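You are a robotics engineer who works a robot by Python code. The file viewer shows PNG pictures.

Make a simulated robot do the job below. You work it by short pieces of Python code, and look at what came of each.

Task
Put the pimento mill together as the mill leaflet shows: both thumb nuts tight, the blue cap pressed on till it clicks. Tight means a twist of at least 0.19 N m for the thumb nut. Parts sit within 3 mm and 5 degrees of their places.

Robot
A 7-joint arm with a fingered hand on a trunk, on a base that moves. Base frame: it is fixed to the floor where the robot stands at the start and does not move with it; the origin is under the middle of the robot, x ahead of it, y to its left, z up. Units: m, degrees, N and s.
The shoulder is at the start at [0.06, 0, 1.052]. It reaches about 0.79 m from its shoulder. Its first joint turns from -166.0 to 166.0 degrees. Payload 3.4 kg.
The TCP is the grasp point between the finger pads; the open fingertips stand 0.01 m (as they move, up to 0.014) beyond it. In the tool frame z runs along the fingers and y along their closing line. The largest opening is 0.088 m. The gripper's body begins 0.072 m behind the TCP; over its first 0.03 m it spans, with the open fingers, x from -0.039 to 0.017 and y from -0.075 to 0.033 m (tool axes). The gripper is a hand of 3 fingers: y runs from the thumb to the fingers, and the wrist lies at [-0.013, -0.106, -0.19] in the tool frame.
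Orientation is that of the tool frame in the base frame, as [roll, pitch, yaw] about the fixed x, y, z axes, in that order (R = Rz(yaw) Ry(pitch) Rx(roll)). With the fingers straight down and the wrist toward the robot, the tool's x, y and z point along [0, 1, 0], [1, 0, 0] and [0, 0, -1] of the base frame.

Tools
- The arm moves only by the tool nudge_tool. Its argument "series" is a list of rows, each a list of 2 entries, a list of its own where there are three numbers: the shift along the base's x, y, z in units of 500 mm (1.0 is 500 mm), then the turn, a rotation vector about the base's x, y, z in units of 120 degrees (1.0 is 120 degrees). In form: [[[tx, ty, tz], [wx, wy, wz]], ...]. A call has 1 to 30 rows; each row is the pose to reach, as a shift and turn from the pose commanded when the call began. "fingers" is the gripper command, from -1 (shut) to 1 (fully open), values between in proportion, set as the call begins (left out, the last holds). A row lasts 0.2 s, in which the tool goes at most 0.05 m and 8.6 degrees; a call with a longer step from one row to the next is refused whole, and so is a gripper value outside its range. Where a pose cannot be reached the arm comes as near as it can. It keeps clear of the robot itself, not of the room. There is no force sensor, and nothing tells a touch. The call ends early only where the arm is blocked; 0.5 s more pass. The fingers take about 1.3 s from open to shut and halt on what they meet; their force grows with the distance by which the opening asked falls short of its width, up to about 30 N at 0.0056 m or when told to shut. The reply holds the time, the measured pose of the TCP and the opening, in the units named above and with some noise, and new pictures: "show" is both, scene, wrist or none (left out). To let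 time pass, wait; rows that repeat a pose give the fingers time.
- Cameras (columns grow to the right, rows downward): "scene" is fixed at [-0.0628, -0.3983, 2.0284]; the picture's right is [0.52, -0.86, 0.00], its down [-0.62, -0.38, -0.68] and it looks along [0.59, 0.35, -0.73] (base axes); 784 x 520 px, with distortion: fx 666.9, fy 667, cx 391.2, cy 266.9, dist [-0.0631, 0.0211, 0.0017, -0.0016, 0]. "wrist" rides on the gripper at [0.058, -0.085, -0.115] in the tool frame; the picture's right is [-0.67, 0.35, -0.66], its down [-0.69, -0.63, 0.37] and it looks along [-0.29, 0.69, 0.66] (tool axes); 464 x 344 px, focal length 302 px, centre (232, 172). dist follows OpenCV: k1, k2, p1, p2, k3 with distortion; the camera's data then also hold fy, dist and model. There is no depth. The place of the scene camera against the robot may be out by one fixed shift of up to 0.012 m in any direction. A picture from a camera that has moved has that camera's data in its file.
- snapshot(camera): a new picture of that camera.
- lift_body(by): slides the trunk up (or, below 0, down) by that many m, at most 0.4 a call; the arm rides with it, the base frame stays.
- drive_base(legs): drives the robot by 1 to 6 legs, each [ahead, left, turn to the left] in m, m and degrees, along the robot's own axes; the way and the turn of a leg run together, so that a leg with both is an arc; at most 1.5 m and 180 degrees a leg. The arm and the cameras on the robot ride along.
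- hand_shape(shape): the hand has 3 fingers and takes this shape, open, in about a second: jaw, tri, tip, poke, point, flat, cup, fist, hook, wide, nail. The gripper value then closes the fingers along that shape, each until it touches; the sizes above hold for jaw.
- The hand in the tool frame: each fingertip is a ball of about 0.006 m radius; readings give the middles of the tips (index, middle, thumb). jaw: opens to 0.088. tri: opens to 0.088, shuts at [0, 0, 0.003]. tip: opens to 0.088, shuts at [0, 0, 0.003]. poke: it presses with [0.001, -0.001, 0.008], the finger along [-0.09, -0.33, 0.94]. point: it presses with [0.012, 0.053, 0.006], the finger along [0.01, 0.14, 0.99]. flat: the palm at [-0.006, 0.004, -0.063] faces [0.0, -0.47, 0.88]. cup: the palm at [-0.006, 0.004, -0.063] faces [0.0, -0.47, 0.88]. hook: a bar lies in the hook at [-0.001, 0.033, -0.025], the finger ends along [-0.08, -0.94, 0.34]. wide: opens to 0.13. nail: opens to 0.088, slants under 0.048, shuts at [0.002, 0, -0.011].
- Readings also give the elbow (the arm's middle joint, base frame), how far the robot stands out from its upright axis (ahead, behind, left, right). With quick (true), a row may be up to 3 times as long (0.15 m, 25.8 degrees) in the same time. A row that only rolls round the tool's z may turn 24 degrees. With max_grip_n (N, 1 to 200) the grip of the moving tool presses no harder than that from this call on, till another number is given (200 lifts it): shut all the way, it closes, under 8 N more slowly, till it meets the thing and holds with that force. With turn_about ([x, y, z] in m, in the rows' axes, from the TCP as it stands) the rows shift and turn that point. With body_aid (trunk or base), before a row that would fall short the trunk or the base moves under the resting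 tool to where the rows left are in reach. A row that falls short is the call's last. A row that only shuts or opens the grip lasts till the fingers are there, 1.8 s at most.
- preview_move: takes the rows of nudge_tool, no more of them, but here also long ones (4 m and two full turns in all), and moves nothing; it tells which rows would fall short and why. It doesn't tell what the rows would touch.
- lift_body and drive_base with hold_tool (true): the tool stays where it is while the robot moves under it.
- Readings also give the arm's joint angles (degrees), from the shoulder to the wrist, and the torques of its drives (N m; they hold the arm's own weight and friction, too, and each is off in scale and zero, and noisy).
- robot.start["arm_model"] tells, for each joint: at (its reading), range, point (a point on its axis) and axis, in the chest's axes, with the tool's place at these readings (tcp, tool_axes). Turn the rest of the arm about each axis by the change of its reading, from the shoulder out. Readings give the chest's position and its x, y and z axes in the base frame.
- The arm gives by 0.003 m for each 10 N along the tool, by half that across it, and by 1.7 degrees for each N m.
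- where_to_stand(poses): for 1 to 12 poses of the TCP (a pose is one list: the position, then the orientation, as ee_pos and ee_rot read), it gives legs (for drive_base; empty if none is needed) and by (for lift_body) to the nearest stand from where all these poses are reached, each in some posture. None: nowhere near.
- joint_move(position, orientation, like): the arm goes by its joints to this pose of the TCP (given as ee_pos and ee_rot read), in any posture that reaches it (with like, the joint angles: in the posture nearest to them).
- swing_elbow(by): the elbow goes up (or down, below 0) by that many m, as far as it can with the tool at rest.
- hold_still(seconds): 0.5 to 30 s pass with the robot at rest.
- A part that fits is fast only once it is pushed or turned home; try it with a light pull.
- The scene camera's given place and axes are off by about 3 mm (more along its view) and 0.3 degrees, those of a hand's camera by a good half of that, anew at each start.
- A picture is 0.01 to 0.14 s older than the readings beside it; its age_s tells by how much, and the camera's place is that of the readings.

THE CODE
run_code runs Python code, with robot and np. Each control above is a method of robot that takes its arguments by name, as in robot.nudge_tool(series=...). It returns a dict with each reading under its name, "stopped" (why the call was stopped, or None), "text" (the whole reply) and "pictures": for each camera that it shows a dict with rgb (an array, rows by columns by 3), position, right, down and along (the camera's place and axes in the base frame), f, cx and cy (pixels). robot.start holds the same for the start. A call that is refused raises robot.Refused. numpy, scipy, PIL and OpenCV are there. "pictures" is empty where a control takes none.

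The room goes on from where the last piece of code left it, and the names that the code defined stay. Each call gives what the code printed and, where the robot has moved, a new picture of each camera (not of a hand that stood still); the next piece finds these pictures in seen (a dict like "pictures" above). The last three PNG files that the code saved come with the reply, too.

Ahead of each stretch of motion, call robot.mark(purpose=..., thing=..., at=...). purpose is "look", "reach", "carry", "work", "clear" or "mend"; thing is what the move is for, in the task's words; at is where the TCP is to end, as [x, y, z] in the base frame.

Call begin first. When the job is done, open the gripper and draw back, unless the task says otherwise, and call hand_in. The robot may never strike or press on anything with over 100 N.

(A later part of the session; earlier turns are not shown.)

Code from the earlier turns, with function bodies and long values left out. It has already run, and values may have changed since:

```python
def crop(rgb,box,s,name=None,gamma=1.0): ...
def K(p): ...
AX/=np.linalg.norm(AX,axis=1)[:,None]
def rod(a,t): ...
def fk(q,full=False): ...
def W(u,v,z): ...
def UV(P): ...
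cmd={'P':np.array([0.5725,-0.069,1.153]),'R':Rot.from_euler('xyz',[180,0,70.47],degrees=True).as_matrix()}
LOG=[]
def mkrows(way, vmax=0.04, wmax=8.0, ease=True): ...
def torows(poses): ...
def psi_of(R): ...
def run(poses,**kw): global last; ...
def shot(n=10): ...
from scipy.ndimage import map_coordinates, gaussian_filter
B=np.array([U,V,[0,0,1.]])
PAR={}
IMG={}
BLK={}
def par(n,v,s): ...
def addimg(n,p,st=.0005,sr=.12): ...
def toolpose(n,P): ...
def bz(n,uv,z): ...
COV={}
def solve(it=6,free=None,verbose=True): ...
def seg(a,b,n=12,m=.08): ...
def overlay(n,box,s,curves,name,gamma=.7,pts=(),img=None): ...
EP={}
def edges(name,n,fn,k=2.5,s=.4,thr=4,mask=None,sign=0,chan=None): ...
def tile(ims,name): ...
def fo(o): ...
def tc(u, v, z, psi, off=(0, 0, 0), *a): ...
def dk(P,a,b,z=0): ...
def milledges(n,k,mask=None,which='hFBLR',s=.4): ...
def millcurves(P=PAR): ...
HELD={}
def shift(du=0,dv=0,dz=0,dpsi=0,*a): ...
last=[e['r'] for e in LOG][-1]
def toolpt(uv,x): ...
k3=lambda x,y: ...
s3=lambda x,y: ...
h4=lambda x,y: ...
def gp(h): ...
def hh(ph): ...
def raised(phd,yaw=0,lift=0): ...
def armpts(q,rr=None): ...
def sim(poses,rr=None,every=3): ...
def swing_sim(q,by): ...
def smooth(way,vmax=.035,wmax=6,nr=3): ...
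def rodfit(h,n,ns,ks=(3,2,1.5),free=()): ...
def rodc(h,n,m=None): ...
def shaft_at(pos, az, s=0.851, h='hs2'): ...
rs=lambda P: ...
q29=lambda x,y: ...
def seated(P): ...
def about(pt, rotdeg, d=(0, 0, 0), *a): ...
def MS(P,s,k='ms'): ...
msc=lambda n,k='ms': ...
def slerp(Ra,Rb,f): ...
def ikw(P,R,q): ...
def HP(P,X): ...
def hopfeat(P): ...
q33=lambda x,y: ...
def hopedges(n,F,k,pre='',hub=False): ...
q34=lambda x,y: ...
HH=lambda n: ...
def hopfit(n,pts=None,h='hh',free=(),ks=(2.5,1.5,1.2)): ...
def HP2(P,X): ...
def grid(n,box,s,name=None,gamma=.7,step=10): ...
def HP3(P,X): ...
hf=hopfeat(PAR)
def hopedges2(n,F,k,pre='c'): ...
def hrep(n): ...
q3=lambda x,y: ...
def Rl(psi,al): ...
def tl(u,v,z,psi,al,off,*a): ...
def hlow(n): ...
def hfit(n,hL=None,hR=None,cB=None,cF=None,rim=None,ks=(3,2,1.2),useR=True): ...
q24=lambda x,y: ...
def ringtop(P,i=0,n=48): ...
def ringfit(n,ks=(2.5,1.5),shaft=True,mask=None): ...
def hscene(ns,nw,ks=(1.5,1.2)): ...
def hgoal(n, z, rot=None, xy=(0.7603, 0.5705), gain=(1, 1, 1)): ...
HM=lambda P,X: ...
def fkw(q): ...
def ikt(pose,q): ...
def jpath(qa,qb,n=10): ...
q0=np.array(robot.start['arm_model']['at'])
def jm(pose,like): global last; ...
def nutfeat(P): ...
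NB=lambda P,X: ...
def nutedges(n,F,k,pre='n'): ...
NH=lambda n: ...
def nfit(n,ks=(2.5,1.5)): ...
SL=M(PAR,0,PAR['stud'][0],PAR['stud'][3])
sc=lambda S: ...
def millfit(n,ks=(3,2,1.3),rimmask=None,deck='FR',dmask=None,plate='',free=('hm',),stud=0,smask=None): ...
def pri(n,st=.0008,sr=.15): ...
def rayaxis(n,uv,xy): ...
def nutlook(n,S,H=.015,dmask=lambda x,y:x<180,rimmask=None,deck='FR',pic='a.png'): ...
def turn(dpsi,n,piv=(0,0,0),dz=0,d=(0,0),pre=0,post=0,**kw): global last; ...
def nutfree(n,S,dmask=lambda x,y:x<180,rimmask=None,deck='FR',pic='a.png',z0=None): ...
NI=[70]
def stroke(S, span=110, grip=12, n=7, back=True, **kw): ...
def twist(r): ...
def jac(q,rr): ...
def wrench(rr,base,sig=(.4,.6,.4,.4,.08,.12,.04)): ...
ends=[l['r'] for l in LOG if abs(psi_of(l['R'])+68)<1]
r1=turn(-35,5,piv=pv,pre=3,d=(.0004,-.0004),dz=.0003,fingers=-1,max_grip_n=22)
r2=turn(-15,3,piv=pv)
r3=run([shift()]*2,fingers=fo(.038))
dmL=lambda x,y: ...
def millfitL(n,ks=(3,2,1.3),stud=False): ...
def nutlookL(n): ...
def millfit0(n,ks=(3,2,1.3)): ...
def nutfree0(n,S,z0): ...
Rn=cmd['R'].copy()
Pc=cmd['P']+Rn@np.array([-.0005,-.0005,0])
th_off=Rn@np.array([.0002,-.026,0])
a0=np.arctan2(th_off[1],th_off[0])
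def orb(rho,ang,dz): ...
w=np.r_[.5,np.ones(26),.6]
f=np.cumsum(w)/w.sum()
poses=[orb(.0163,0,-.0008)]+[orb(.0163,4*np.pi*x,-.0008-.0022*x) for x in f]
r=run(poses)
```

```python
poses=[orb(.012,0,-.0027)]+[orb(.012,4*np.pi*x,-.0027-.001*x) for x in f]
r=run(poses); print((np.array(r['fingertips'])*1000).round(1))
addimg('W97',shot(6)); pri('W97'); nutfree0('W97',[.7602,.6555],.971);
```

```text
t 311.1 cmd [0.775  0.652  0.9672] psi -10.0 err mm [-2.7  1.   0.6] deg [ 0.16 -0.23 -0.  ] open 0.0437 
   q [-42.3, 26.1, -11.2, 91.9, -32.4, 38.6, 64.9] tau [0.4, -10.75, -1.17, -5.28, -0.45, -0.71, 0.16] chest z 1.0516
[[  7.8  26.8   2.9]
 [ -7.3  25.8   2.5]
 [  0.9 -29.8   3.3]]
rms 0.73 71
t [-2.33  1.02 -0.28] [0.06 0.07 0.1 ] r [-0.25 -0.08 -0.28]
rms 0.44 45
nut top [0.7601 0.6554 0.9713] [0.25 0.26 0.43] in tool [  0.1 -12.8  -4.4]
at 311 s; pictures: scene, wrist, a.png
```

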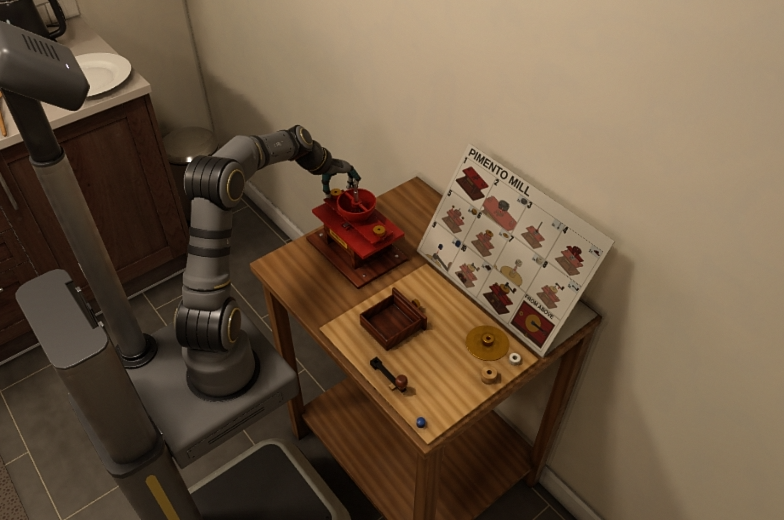

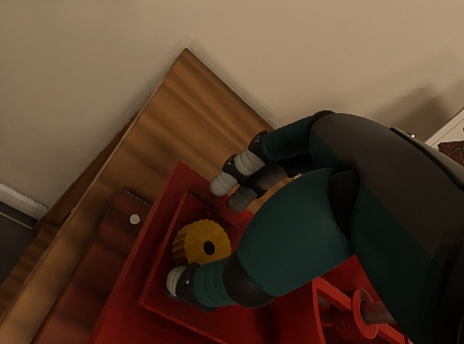

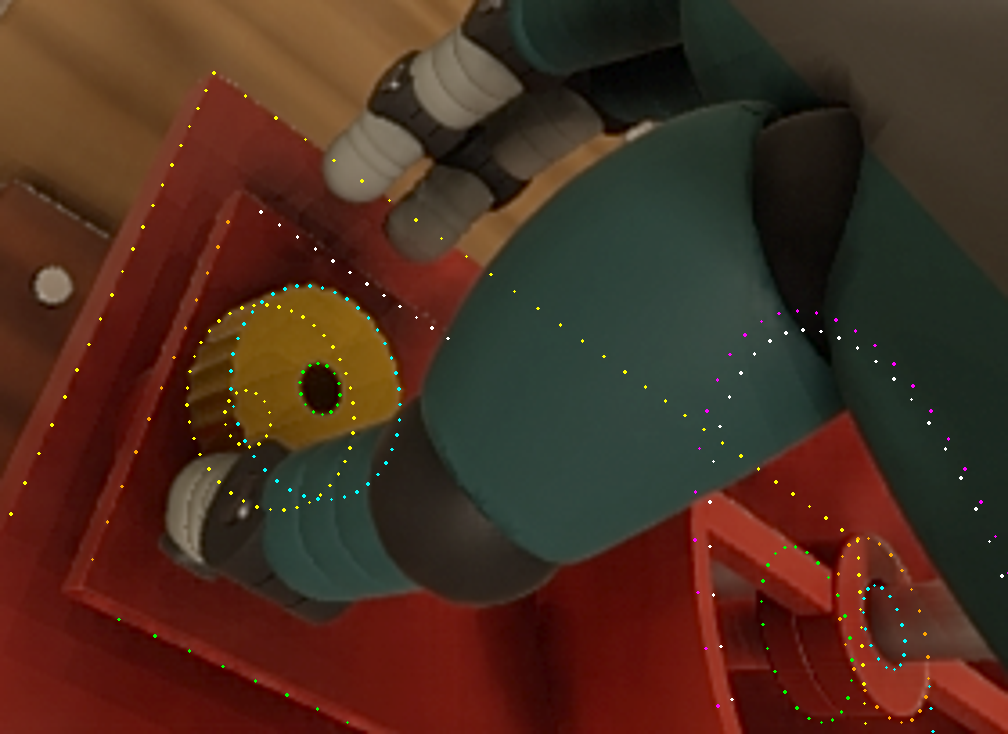

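```python
poses=[orb(.011,4*np.pi*x,-.0037-.0012*x) for x in f]
r=run(poses); print((np.array(r['fingertips'])*1000).round(1))
addimg('W98',shot(6)); pri('W98'); nutfree0('W98',[.7602,.6555],.970);
```

```text
t 317.3 cmd [0.776  0.6518 0.966 ] psi -10.0 err mm [-3.3  1.4  0.8] deg [ 0.06 -0.21 -0.  ] open 0.0448 
   q [-42.2, 26.3, -11.2, 91.9, -32.4, 38.4, 64.8] tau [0.9, -11.06, -1.43, -5.3, -0.47, -0.73, 0.19] chest z 1.0518
[[  7.8  26.8   2.9]
 [ -7.3  25.8   2.5]
 [  2.7 -31.    2.8]]
rms 0.77 68
t [-2.62  0.57 -0.35] [0.06 0.07 0.1 ] r [-0.27 -0.06 -0.23]
rms 0.43 43
nut top [0.7601 0.6555 0.97  ] [0.25 0.25 0.44] in tool [  0.7 -13.6  -4.4]
at 317 s; pictures: scene, wrist, a.png
```

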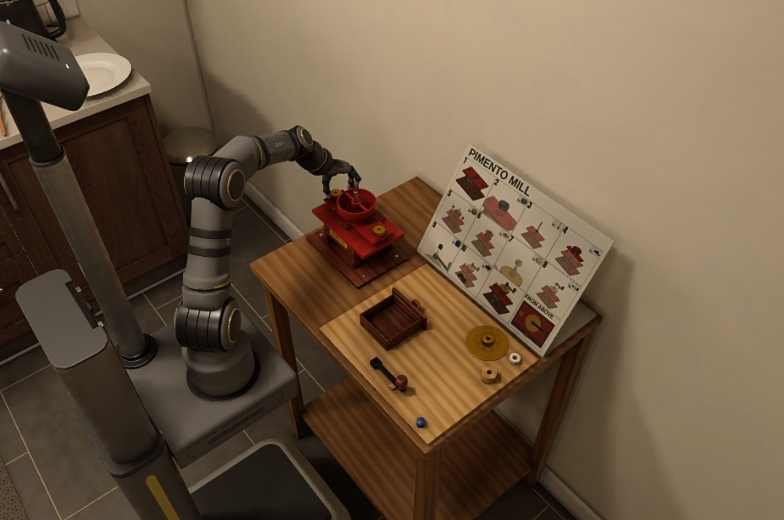

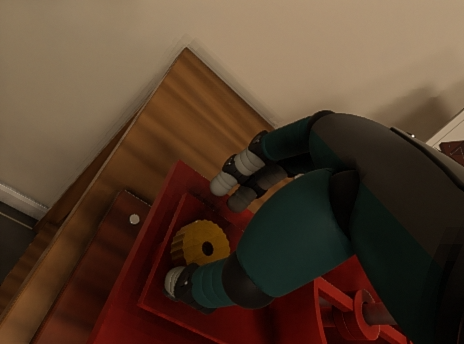

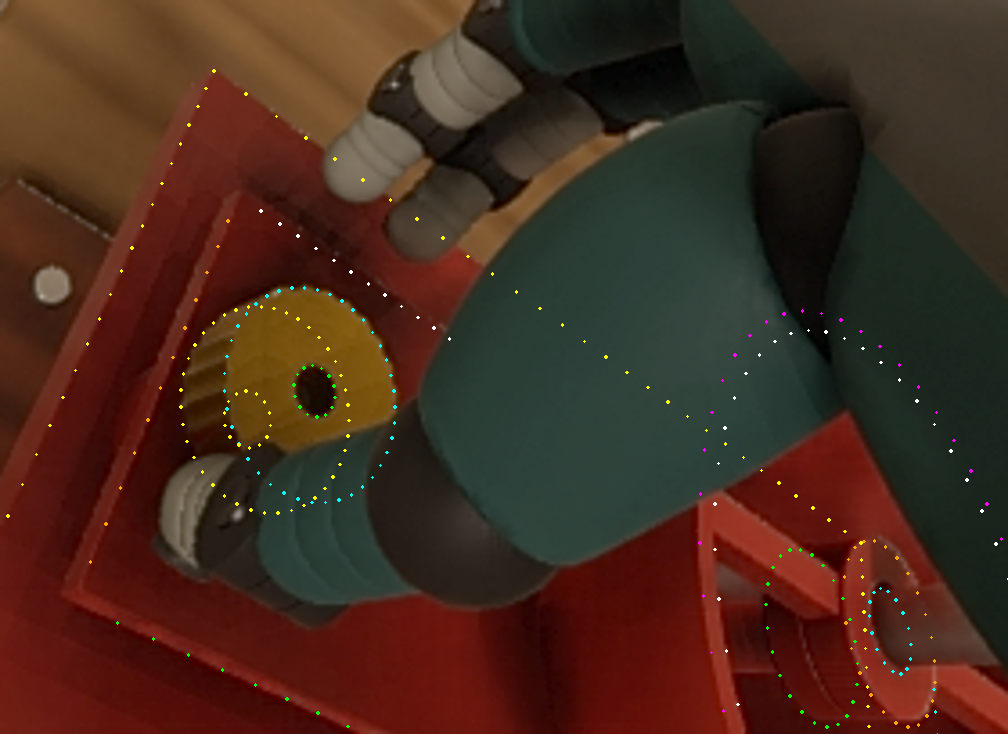

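```python
c=np.array([.7601+.0009,.6555-.0010,.970+.0003])
way=[tc(*c,-10,(0,-.001,-.004))+(.005,),tc(*c,55,(0,.0008,-.004))]
poses=mkrows(way[:1],.005,8,False); Pk=dict(cmd)
poses+= [tc(*c,p,(0,.0008,-.004)) for p in np.linspace(-10,55,10)[1:]]
r=run(poses,fingers=fo(.036))
addimg('W99',shot(6)); pri('W99'); millfitL('W99')
def nutonly(n,S,z0):
    for k in [k for k in BLK if 'nS' in BLK[k][1]]: BLK.pop(k); EP.pop(k,None)
    par('nS',[S[0],S[1],z0],[.0004,.0004,.004]); F=lambda P,X:np.atleast_2d(X)+P['nS']
    for k in(4,2.5,1.5):
        edges('nstop',n,lambda P:F(P,nutfeat(P)['top'](n=60)),k=k,s=.6,mask=lambda x,y:y<250 and x<238); edges('nshole',n,lambda P:F(P,nutfeat(P)['hole']()+[0,0,.0003]),k=k)
        solve(2,free=['nS'],verbose=k==1.5)
    t,R=toolpose(n,PAR); print('nut top',PAR['nS'].round(4),'in tool',((PAR['nS']-t)@R*1000).round(1))
    return overlay(n,(150,170,270,280),8,[F(PAR,f()) for f in nutfeat(PAR).values()],'a.png')
nutonly('W99',SL,.97);
```

```text
t 320.3 cmd [0.7605 0.6538 0.9663] psi 55.0 err mm [-1.3  0.7 -0.5] deg [ 0.05 -0.28  0.1 ] open 0.0364 
   q [11.4, 29.7, 39.1, 93.7, 5.2, 31.2, -40.2] tau [0.55, -8.97, 2.27, -4.14, 0.25, -0.42, 0.08] chest z 1.0516
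rms 0.49 27
t [-1.04  0.83 -0.4 ] [0.1  0.06 0.17] r [ 0.12 -0.23 -0.  ]
rms 0.35 54
nut top [0.7598 0.6547 0.9695] in tool [-0.3  0.2 -3.6]
at 320 s; pictures: scene, wrist, a.png
```

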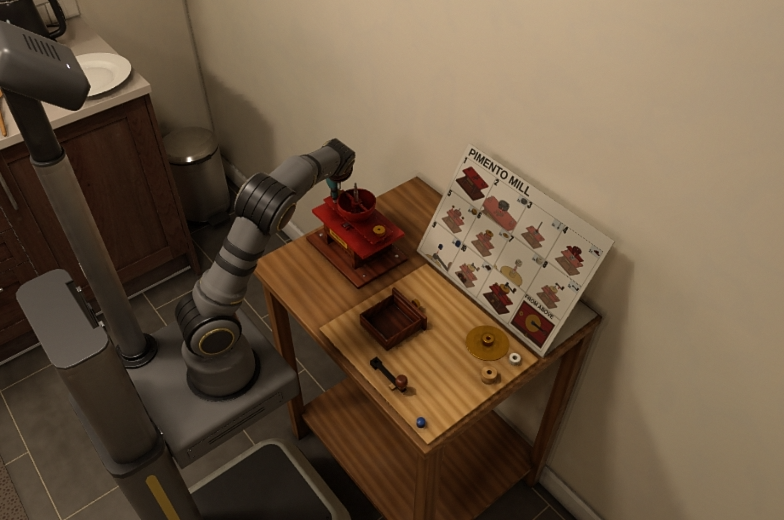

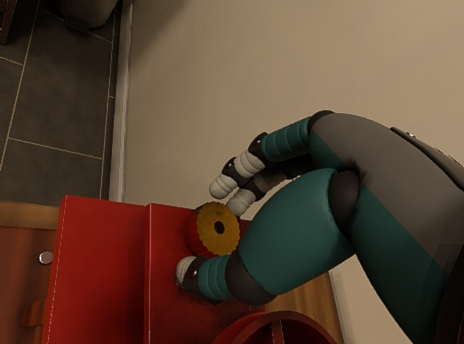

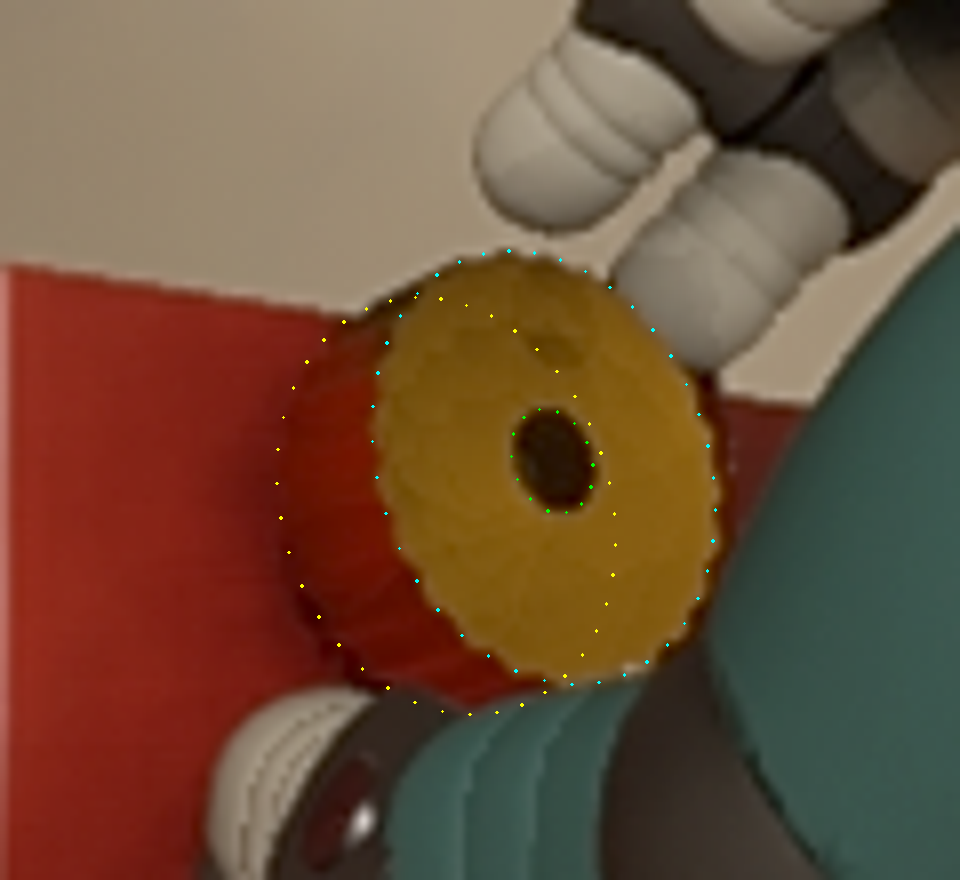

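```python
def linkR(q):
    R=np.eye(3); out=[]
    for i in range(7): R=R@rod(AX[i],np.radians(q[i]-q0[i])); out.append(R)
    return out
def Yrow(q,j):
    ax=fk(np.array(q),True)[3][j]; v=np.cross([0,0,1],ax); Rs=linkR(q)
    return np.r_[1,np.concatenate([Rs[i].T@v for i in range(j,7)])]
def gfit(excl=()):
    D=[l['r'] for i,l in enumerate(LOG) if i not in excl and 'joint torques' in l['r']]; TH_=[];sg=[]
    for j in range(7):
        A=np.array([Yrow(d['joint angles'],j) for d in D]); y=np.array([d['joint torques'][j] for d in D]); w=np.ones(len(y)); s=[.4,.5,.4,.3,.08,.1,.04][j]
        for _ in range(15):
            th=np.linalg.solve(A.T@(A*w[:,None])/s**2+np.eye(A.shape[1])/np.r_[1,np.full(A.shape[1]-1,[1e-4,100,100,25,1,1,.3][j])],A.T@(w*y)/s**2); e=y-A@th; w=1/(1+(e/s/1.5)**2)
        TH_.append(th); sg.append(1.48*np.median(np.abs(e)))
    return TH_,np.array(sg)
heavy=[i for i,l in enumerate(LOG) if 86<l['r']['time_s']<91 or 109<l['r']['time_s']<113 or 122<l['r']['time_s']<124 or 132<l['r']['time_s']<154.5]
heavy+=[i for i,l in enumerate(LOG) if abs(psi_of(l['R'])+68)<1]
GT,GS=gfit(heavy); print(GS.round(2))
def gbase(q): return np.array([Yrow(q,j)@GT[j] for j in range(7)])
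def wr(r,pr=(8,8,8,.06,.06,1)):
    J=jac(r['joint angles'],r); J=np.vstack([B@J[:3],B@J[3:]]); d=np.array(r['joint torques'])-gbase(r['joint angles']); s=np.array([.4,.55,.4,.35,.08,.1,.04])
    A=J.T/s[:,None]; Ci=np.linalg.inv(A.T@A+np.diag(1/np.array(pr)**2)); w=Ci@A.T@(d/s)
    print('   applied F',w[:3].round(1),'Mz %.2f +- %.2f'%(w[5],np.sqrt(Ci[5,5]))); return w
for x in (ends[-2],ends[-1],r1,r2,r3,last): wr(x)
robot.mark(purpose='work',thing='thumb nut',at=cmd['P'].tolist())
pvL=(-.0001,.0007,0)
r=turn(-35,5,piv=pvL,pre=3,d=(-.0001,-.0005),fingers=-1,max_grip_n=16); print(twist(r)); w=wr(r)
```

```text
[0.34 0.36 0.29 0.3  0.07 0.1  0.04]
   applied F [-4.2 -0.  -0.2] Mz -0.06 +- 0.06
   applied F [1.  2.7 0.8] Mz -0.29 +- 0.06
   applied F [ 0.7 -4.1  0.8] Mz -0.27 +- 0.07
   applied F [-12.2 -10.2   2.1] Mz -0.03 +- 0.06
   applied F [ 0.1 -0.1 -0.3] Mz -0.02 +- 0.06
   applied F [ 0.5  0.5 -1.4] Mz -0.06 +- 0.06
t 322.8 cmd [0.7602 0.6537 0.9663] psi 20.0 err mm [-1.   1.3 -0.8] deg [ 0.13 -0.06  0.2 ] open 0.0204 
   q [-22.5, 20.1, 5.6, 100.5, -15.4, 23.3, 19.1] tau [0.62, -9.88, -0.69, -4.47, -0.24, -0.08, 0.02] tips [[7.1, 16.1, 2.8], [-7.3, 16.5, 3.6], [-0.2, -16.0, 1.6]]
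0.10000000000000037
   applied F [-1.  -2.2  0.4] Mz -0.05 +- 0.06
at 323 s; pictures: scene, wrist
```

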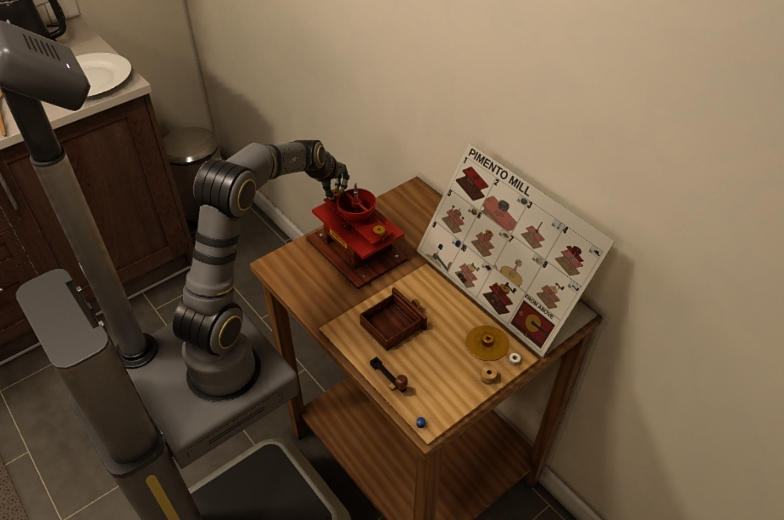

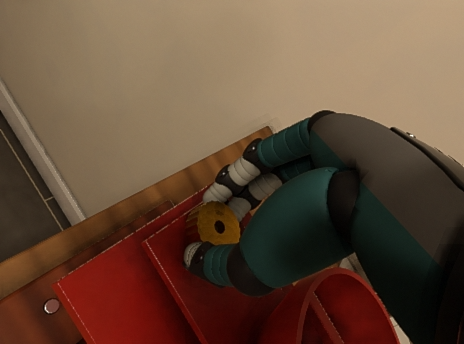

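```python
for d_ in(-30,-30):
    r=turn(d_,3,piv=pvL); tw=twist(r); print(tw); w=wr(r)
    if tw>5 or w[5]<-.3: break
```

```text
t 324.0 cmd [0.7603 0.6541 0.9663] psi -10.0 err mm [-0.7  1.1 -0.6] deg [ 0.1  -0.02  0.3 ] open 0.0204 
   q [-45.7, 24.1, -13.7, 95.2, -32.3, 37.7, 65.9] tau [0.93, -10.2, -1.49, -4.79, -0.32, 0.2, -0.02] tips [[8.3, 16.5, 3.2], [-7.3, 16.5, 3.6], [0.8, -16.6, 1.5]]
-0.2999999999999996
   applied F [-1.5 -2.   1.3] Mz -0.01 +- 0.06
t 325.2 cmd [0.7605 0.6544 0.9663] psi -40.0 err mm [-0.9  2.   0.3] deg [ 0.09 -0.21 -0.2 ] open 0.0204 
   q [-52.0, 34.7, -18.8, 80.2, -29.3, 60.8, 90.5] tau [-0.51, -11.31, -1.0, -4.62, -0.16, 0.42, 0.06] tips [[7.1, 15.9, 2.9], [-8.6, 16.9, 3.8], [-0.8, -16.5, 1.7]]
0.05000000000000049
   applied F [-3.2  0.   1.6] Mz -0.11 +- 0.06
at 325 s; pictures: scene, wrist
```

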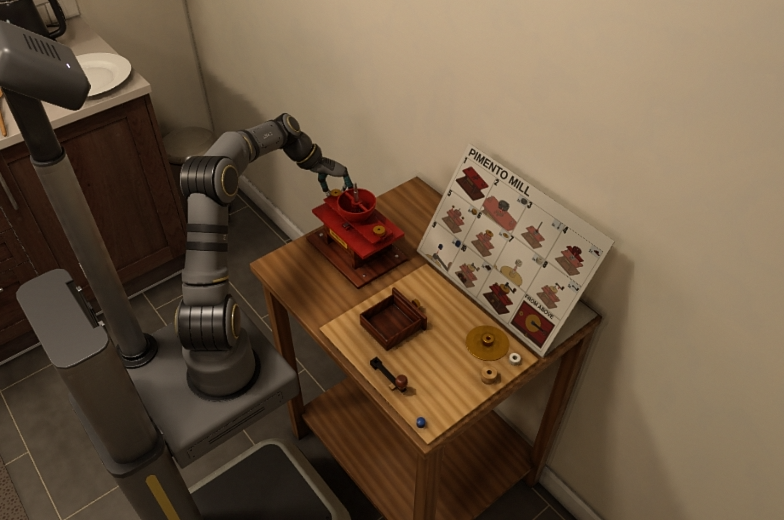

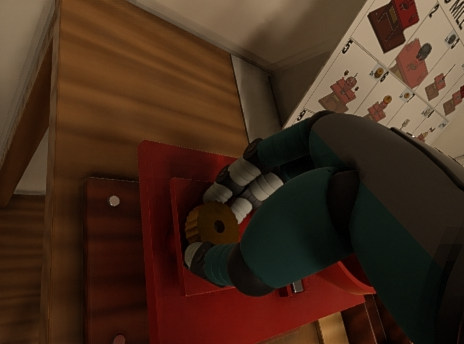

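```python
r=turn(95,6,piv=pvL,pre=1,fingers=fo(.035))
addimg('W100',shot(4)); pri('W100'); millfitL('W100'); nutonly('W100',SL,.9693)
for i,d_ in enumerate((-35,-30,-30)):
    r=turn(d_,4,piv=pvL,pre=3,fingers=-1,max_grip_n=16) if i==0 else turn(d_,3,piv=pvL)
    tw=twist(r); print(tw); w=wr(r)
    if tw>2.5 or w[5]<-.2: break
```

```text
t 328.0 cmd [0.7604 0.6533 0.9663] psi 55.0 err mm [-2.2  0.7 -0.4] deg [-0.01 -0.36  0.  ] open 0.0347 
   q [10.9, 29.3, 38.2, 94.0, 6.1, 31.0, -40.9] tau [0.38, -8.89, 2.43, -4.78, 0.24, -0.29, 0.07] tips [[8.1, 24.4, 3.1], [-7.1, 24.0, 3.4], [-0.8, -24.0, 2.1]]
rms 0.37 27
t [-0.74  0.25 -0.04] [0.1  0.06 0.17] r [ 0.06 -0.31 -0.08]
rms 0.31 64
nut top [0.7599 0.6547 0.9691] in tool [ 0.5  1.  -2.8]
t 330.5 cmd [0.7602 0.6537 0.9663] psi 20.0 err mm [-2.   1.6  0.6] deg [ 0.19  0.07 -0.  ] open 0.021 
   q [-23.3, 20.1, 4.7, 100.5, -14.8, 23.2, 19.0] tau [0.65, -10.41, -0.72, -5.11, -0.17, -0.28, 0.14] tips [[7.6, 15.2, 3.3], [-7.7, 16.7, 2.8], [-1.7, -16.1, 0.8]]
1.6499999999999997
   applied F [-0.6 -1.8  1.4] Mz -0.17 +- 0.06
t 331.5 cmd [0.7603 0.6541 0.9663] psi -10.0 err mm [-1.7  2.6 -0.2] deg [-0.13 -0.18  0.3 ] open 0.0202 
   q [-46.8, 24.3, -14.9, 95.2, -31.9, 37.7, 65.9] tau [1.77, -10.14, -2.28, -4.41, -0.35, 0.53, 0.1] tips [[7.6, 15.2, 3.3], [-7.7, 16.7, 2.8], [-3.1, -16.0, 2.0]]
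3.05
   applied F [-1.4 -3.3  1.2] Mz -0.21 +- 0.06
at 331 s; pictures: scene, wrist, a.png
```

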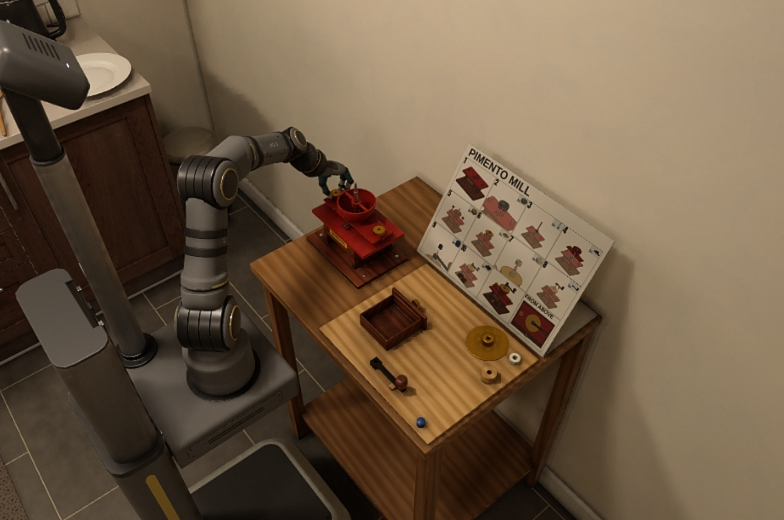

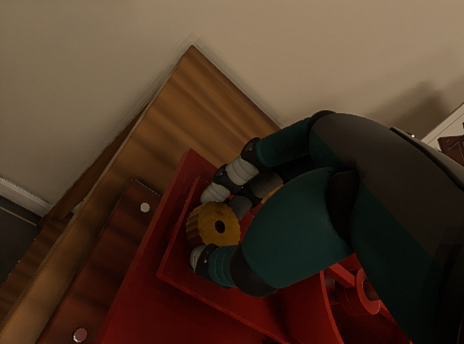

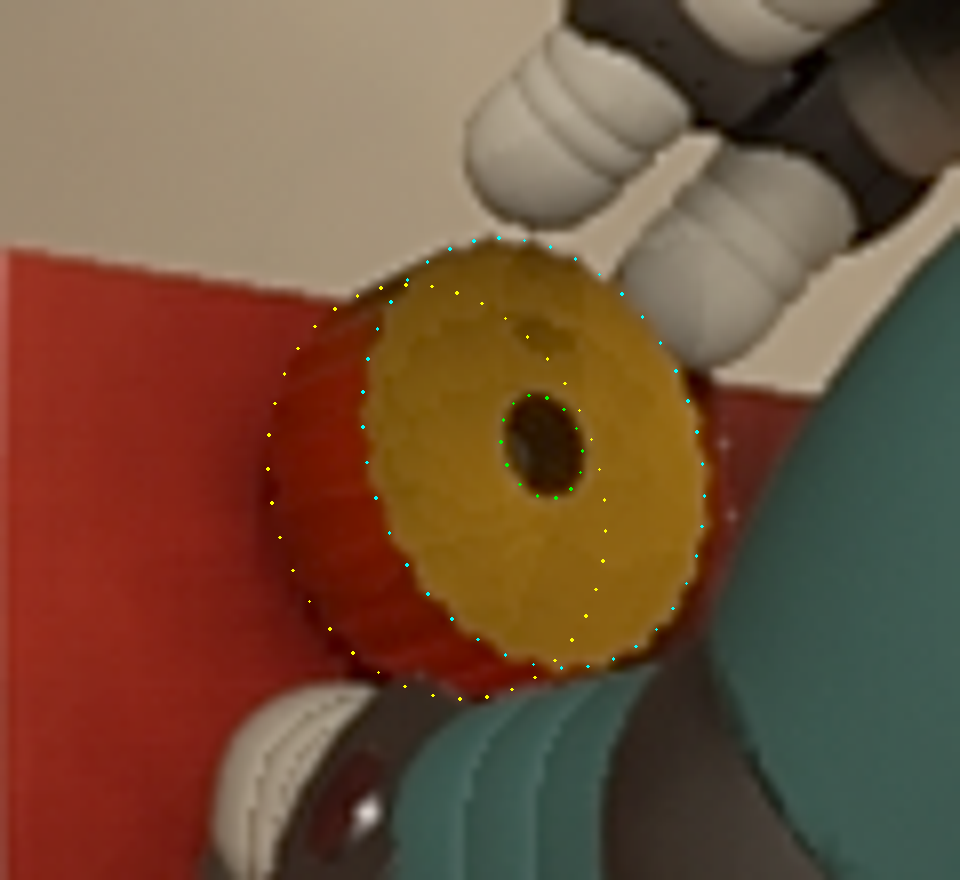

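```python
r=turn(-28,4,piv=pvL,d=(.0003,-.0004)); print(twist(r)); w=wr(r)
addimg('Wt',shot(2)); crop(IMG['Wt']['rgb'],(150,150,290,290),6,'a.png',.7);
```

```text
t 332.7 cmd [0.7607 0.654  0.9663] psi -38.0 err mm [1.8 4.5 0.8] deg [-0.09 -0.44  0.6 ] open 0.0193 
   q [-52.7, 34.2, -19.7, 81.1, -29.3, 58.8, 88.6] tau [2.77, -10.62, -4.0, -0.59, -0.5, 3.01, -0.16] tips [[7.7, 11.3, 1.8], [-6.9, 17.9, 3.6], [5.3, -11.2, 2.5]]
-4.8999999999999995
   applied F [ -9.4 -10.2   1.3] Mz -0.26 +- 0.06
at 333 s; pictures: scene, wrist, a.png
```

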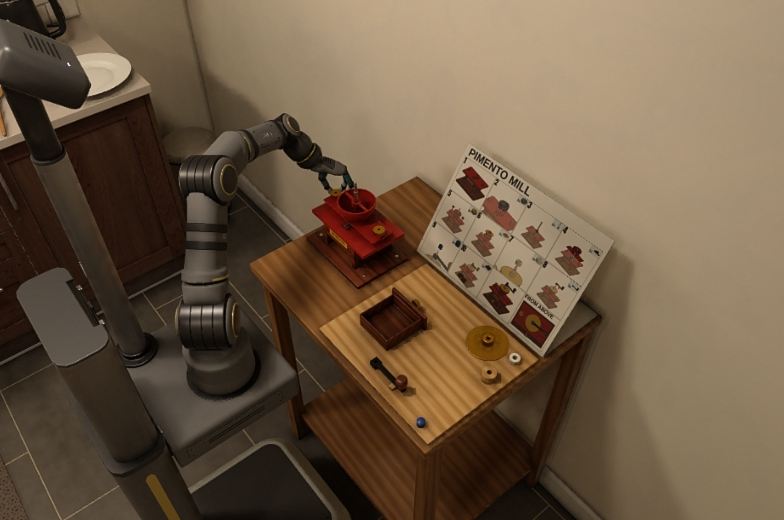

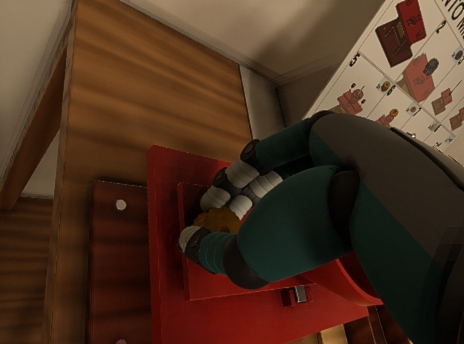

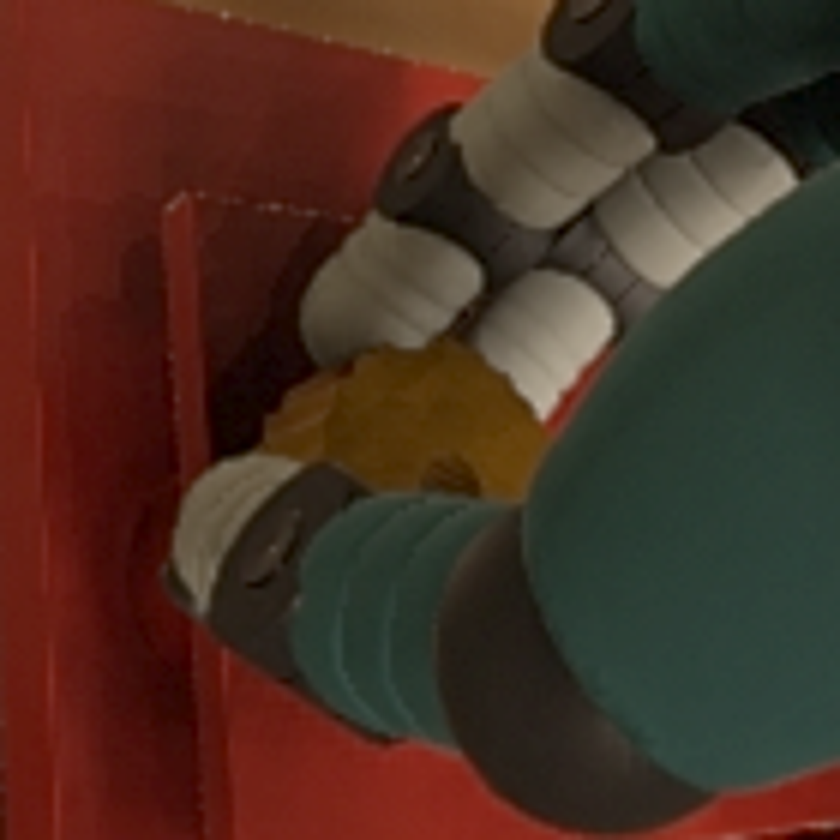

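```python
r=turn(73,6,piv=(0,0,0),pre=2,d=(.0003,-.0012),dz=-.0005,fingers=fo(.035)); w=wr(r)
def nutxy(n,zt):
    addimg(n,shot(2)); par('t_'+n,[0,0,0],1e-5); par('r_'+n,[0,0,0],1e-5)
    for k in [k for k in BLK if 'nh_t' in BLK[k][1]]: BLK.pop(k); EP.pop(k,None)
    g=IMG[n]['f32'].sum(2)[212:245,200:238]; g=gaussian_filter(g,2.0); iy,ix=np.unravel_index(np.argmin(g[4:-4,4:-4]),g[4:-4,4:-4].shape); uv=np.array([200+4+ix+.5,212+4+iy+.5])
    t,R=toolpose(n,PAR); X=(bz(n,uv,t[2]-zt)-t)@R
    par('nh_t',X,(.002,.002,.0001)); par('nh_r',[0,0,0],1e-4); HELD['nh']=np.diag([1.,-1,-1])
    for k in(2,1.3): edges('nhhole',n,lambda P:NH(n)(P,nutfeat(P)['hole']()),k=k); solve(2,free=['nh_t'],verbose=False)
    print('   nut in tool',(PAR['nh_t']*1000).round(1),uv); return PAR['nh_t'].copy()
e=nutxy('W101',-.0038)
crop(IMG['W101']['rgb'],(150,150,290,290),6,'a.png',.7);
```

```text
t 335.7 cmd [0.761  0.6528 0.9658] psi 35.0 err mm [-1.4  0.5  1.2] deg [-0.16 -0.11 -0.1 ] open 0.036 
   q [-6.7, 22.0, 19.9, 99.2, -0.6, 23.5, -11.5] tau [0.59, -9.27, 1.41, -4.62, 0.12, -0.32, 0.04] tips [[6.5, 22.8, 3.1], [-7.5, 23.1, 3.4], [0.5, -25.6, 2.1]]
   applied F [-0.6 -0.1 -0.4] Mz 0.01 +- 0.07
   nut in tool [ 1.4  0.7 -3.8] [217.5 224.5]
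at 336 s; pictures: scene, wrist, a.png
```

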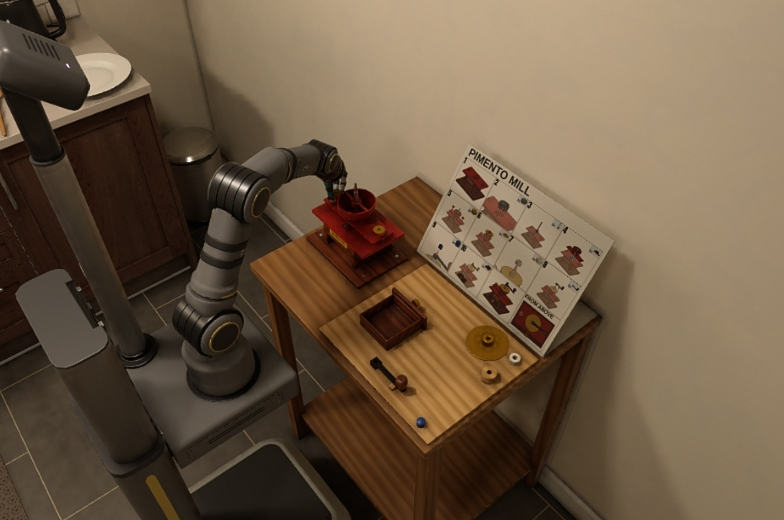

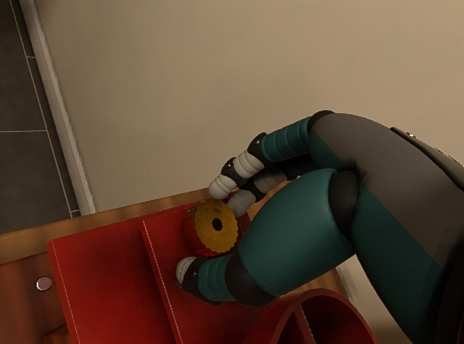

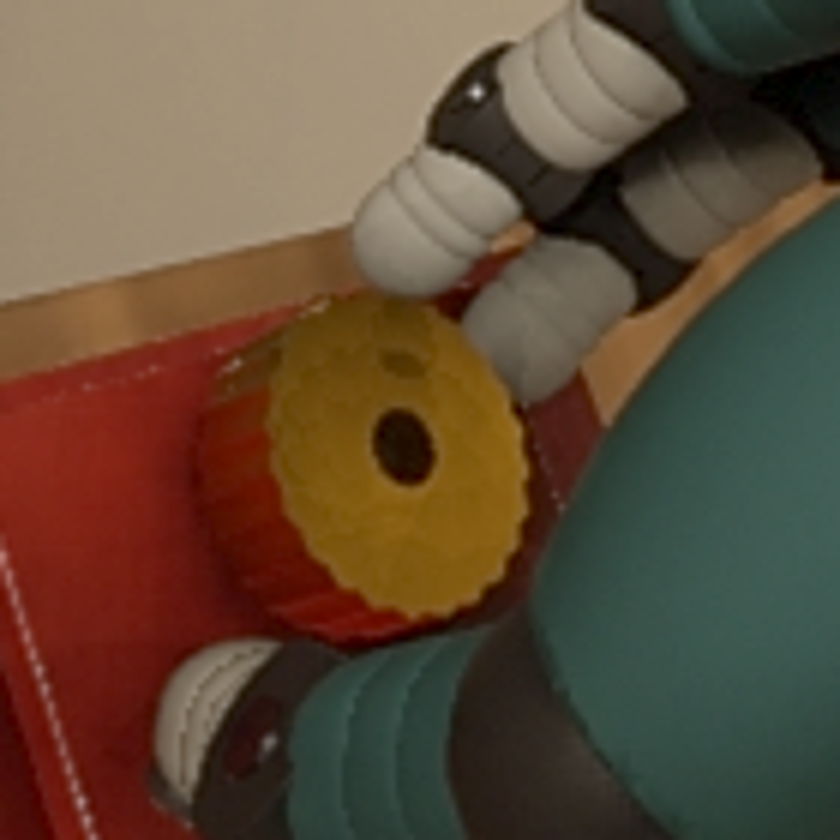

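```python
def tighten(dpsi,dx=0,n=3,**kw):
    d=UV(cmd['R']@np.array([dx,0,0])); r=turn(dpsi,n,piv=(.001,.0007,0),d=(d[0],d[1]),**kw); print('   twist %.1f'%twist(r)); w=wr(r)
    NI[0]+=1; e=nutxy('Wn%d'%NI[0],-.0038); F=cmd['R'].T@W(*w[:3]); print('   F tool',F.round(1),'M about the nut %.2f'%(w[5]+np.cross(-UV(cmd['R']@e),w[:3])[2])); return r,w,e
r,w,e=tighten(-22,0,4,pre=3,fingers=-1,max_grip_n=14)
crop(IMG['Wn%d'%NI[0]]['rgb'],(150,150,290,290),6,'a.png',.7);
```

```text
t 338.4 cmd [0.7606 0.6529 0.9658] psi 13.0 err mm [-1.3  2.6  0.1] deg [0.05 0.22 0.5 ] open 0.0201 
   q [-31.6, 20.4, -3.1, 100.1, -19.4, 24.8, 30.7] tau [0.92, -9.16, -0.94, -4.54, -0.1, 0.05, 0.11] tips [[8.0, 15.5, 3.1], [-7.4, 15.7, 3.0], [-3.2, -15.9, 2.1]]
   twist 3.5
   applied F [-0.9 -1.8 -0.3] Mz -0.17 +- 0.06
   nut in tool [-0.2  0.8 -3.8] [220.5 226.5]
   F tool [-1.6 -1.3  0.3] M about the nut -0.16
at 338 s; pictures: scene, wrist, a.png
```

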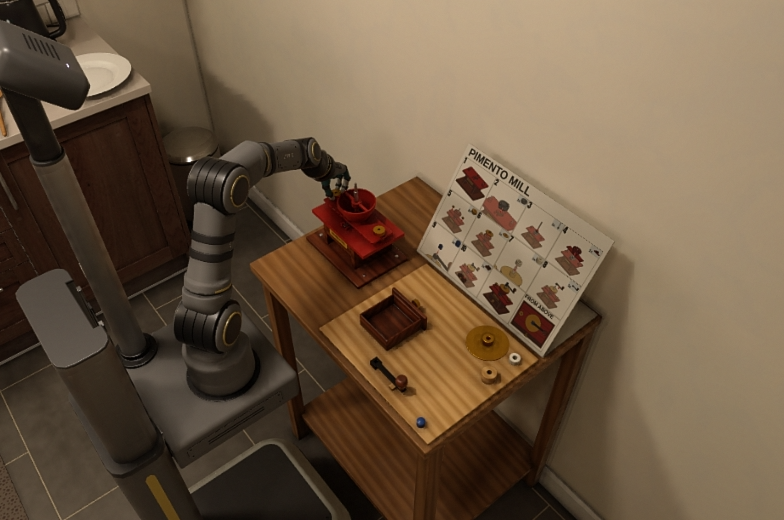

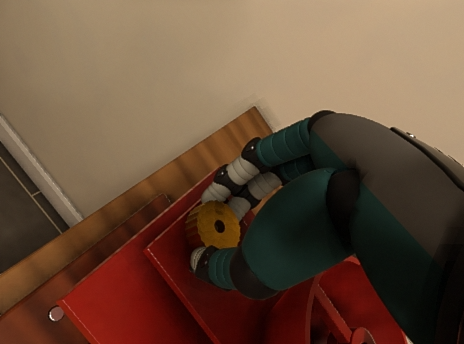

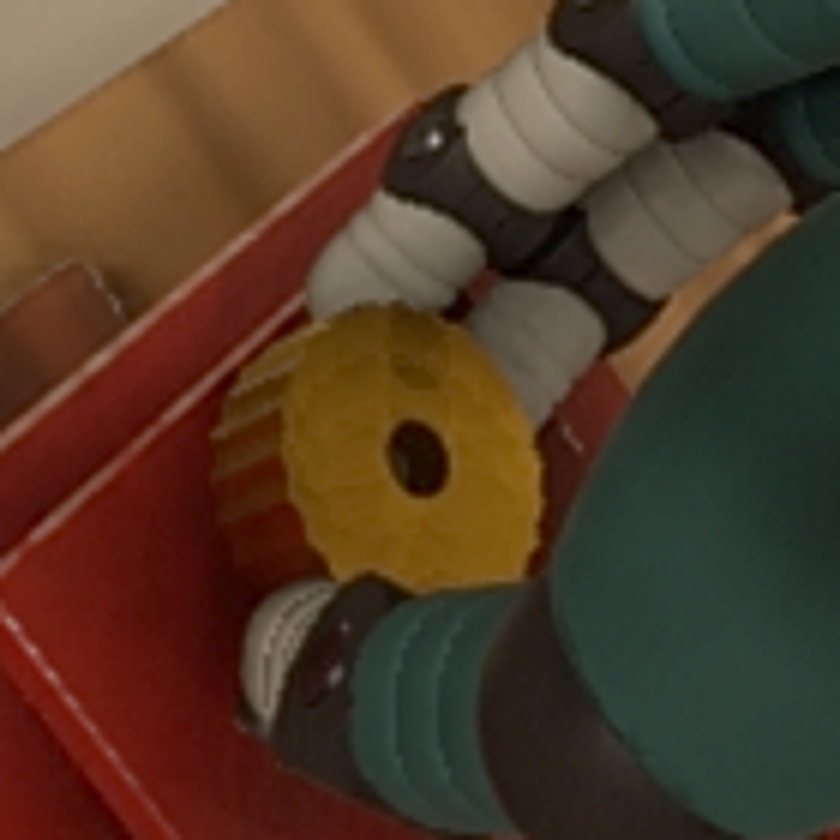

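```python
ims=[]
for i in range(2):
    r,w,e=tighten(-12,float(np.clip(-.001+e[0]-.0005,-.003,.001)),2); ims.append(crop(IMG['Wn%d'%NI[0]]['rgb'],(160,170,270,280),5,None,.7))
    if w[5]<-.36 or abs(e[0])>.003 or twist(r)<1: break
tile(ims,'a.png');
```

```text
t 339.3 cmd [0.7607 0.6514 0.9658] psi 1.0 err mm [-1.5 -0.7  0.5] deg [ 0.  -0.1  0.3] open 0.0195 
   q [-41.5, 21.7, -11.8, 98.8, -27.4, 30.1, 50.8] tau [-1.18, -9.95, 0.16, -4.74, 0.07, -0.25, 0.24] tips [[9.2, 17.4, 3.6], [-7.2, 14.1, 3.3], [-1.2, -15.7, 2.2]]
   twist 2.2
   applied F [-2.2  1.2  0.8] Mz -0.21 +- 0.06
   nut in tool [ 4.   0.5 -3.8] [213.5 221.5]
   F tool [ 1.2 -2.2 -0.8] M about the nut -0.22
at 339 s; pictures: scene, wrist, a.png
```

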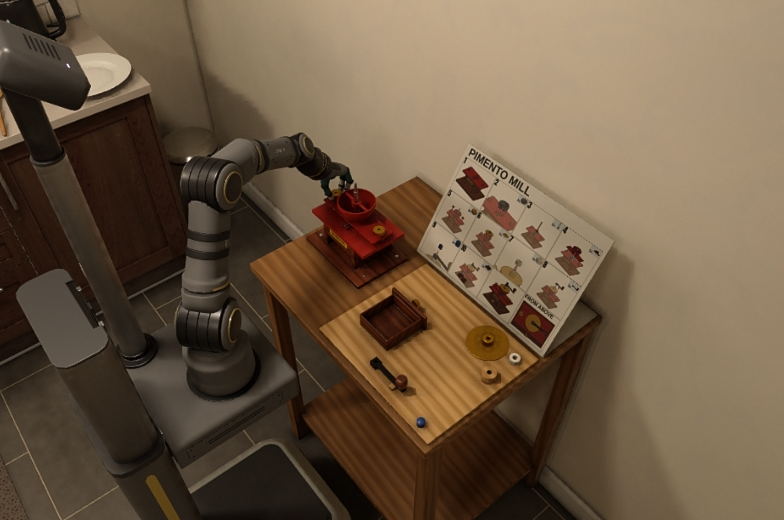

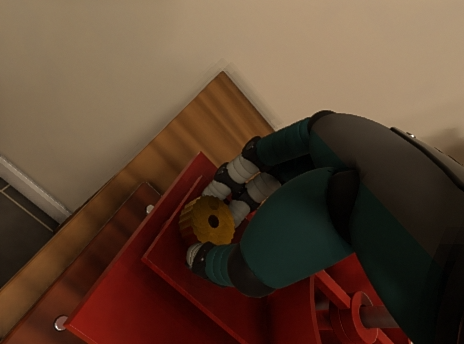

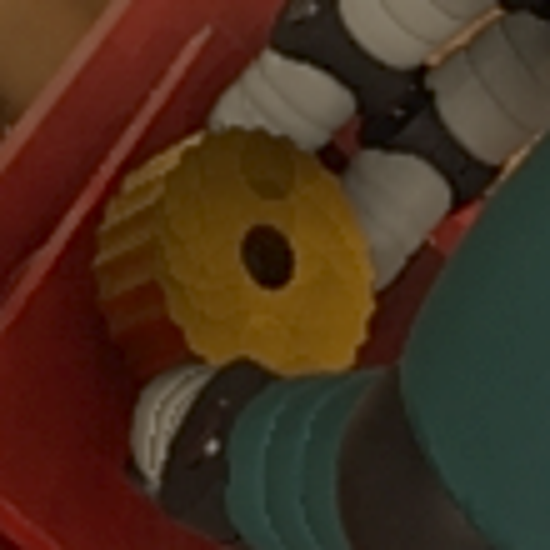

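```python
r,w,e=tighten(-14,.0003,3); crop(IMG['Wn%d'%NI[0]]['rgb'],(160,170,270,280),6,'a.png',.7);
```

```text
t 340.5 cmd [0.7605 0.6519 0.9658] psi -13.0 err mm [-1.8 -3.   0.3] deg [-0.17  0.14 -0.1 ] open 0.0198 
   q [-48.6, 25.1, -17.2, 94.6, -31.2, 39.5, 68.1] tau [-2.78, -10.81, 1.61, -6.89, 0.25, -1.56, 0.4] tips [[6.6, 16.7, 3.4], [-8.3, 12.3, 2.2], [-1.2, -15.7, 2.2]]
   twist 0.3
   applied F [1.2 6.9 1.1] Mz -0.17 +- 0.06
   nut in tool [ 6.  -0.  -3.8] [210.5 220.5]
   F tool [ 7.  -0.4 -1.1] M about the nut -0.17
at 340 s; pictures: scene, wrist, a.png
```

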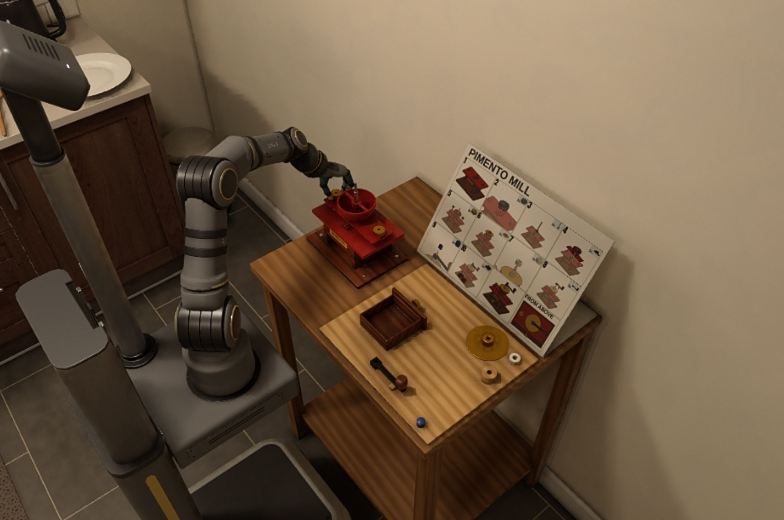

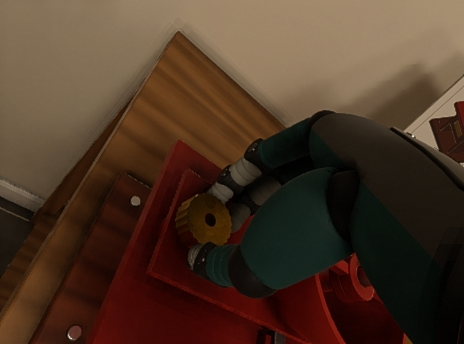

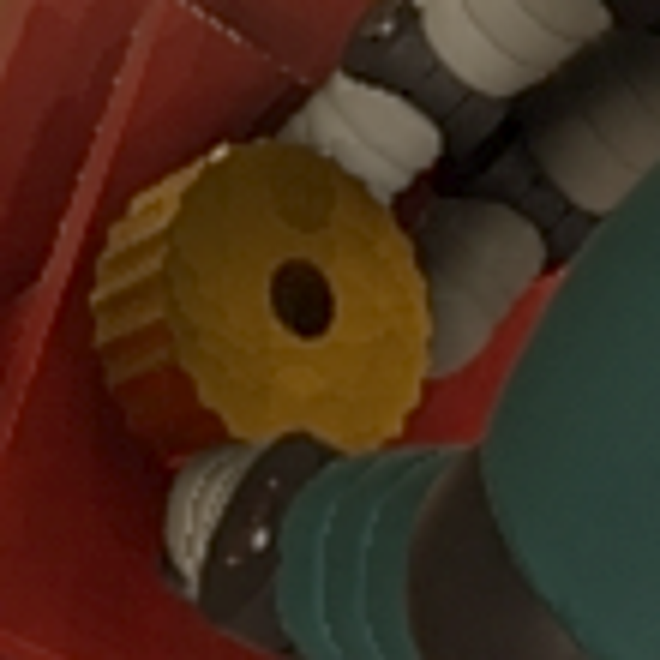

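```python
tgt=np.array([.7610,.6533,.9658]); d=tgt-UV(cmd['P'])
r=turn(43,4,piv=(0,0,0),pre=2,d=(d[0],d[1]),fingers=fo(.035)); w=wr(r)
NI[0]+=1; e=nutxy('Wn%d'%NI[0],-.0038); nA_='Wn%d'%NI[0]
def tighten2(dpsi,e,n=3,x0=.0008,**kw):
    d=UV(cmd['R']@np.array([e[0]-x0,e[1]-.0008,0]))
    if np.hypot(d[0],d[1])>.0007: run([shift(du=d[0],dv=d[1])]*2,**kw); pre=1
    else: pre=3
    r=turn(dpsi,n,piv=(x0,.0008,0),pre=pre,**kw); print('   twist %.1f'%twist(r)); w=wr(r)
    NI[0]+=1; e=nutxy('Wn%d'%NI[0],-.0038); print('   F tool',(cmd['R'].T@W(*w[:3])).round(1),'M about the nut %.2f'%(w[5]+np.cross(-UV(cmd['R']@e),w[:3])[2])); return r,w,e
r,w,e=tighten2(-24,e,fingers=-1,max_grip_n=30)
tile([crop(IMG[n]['rgb'],(160,170,270,280),5,None,.7) for n in(nA_,'Wn%d'%NI[0])],'a.png');
```

```text
t 343.0 cmd [0.761  0.6533 0.9658] psi 30.0 err mm [-0.3  1.6  1.5] deg [-0.09 -0.05  0.2 ] open 0.0345 
   q [-13.1, 21.1, 13.7, 99.7, -3.7, 22.8, -2.9] tau [0.51, -9.18, 0.87, -4.89, 0.13, -0.41, 0.03] tips [[6.6, 22.8, 3.4], [-8.1, 24.7, 3.5], [-0.4, -24.5, 3.4]]
   applied F [-0.1  0.2 -0.6] Mz 0.01 +- 0.07
   nut in tool [ 0.9  0.4 -3.8] [218.5 225.5]
t 345.2 cmd [0.7606 0.6535 0.9658] psi 6.0 err mm [-1.6  2.  -0.6] deg [ 0.01 -0.1   0.3 ] open 0.0163 
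   q [-39.2, 21.3, -9.9, 99.2, -24.2, 27.8, 42.9] tau [1.21, -11.28, -1.92, -6.08, -0.38, -0.48, 0.16] tips [[9.5, 14.2, 3.3], [-7.1, 16.1, 2.6], [-6.3, -15.2, 1.4]]
   twist 7.5
   applied F [ 1.4 -1.6  3. ] Mz -0.16 +- 0.06
   nut in tool [-0.6  1.2 -3.8] [220.5 226.5]
   F tool [-1.7  1.2 -3. ] M about the nut -0.16
at 345 s; pictures: scene, wrist, a.png
```

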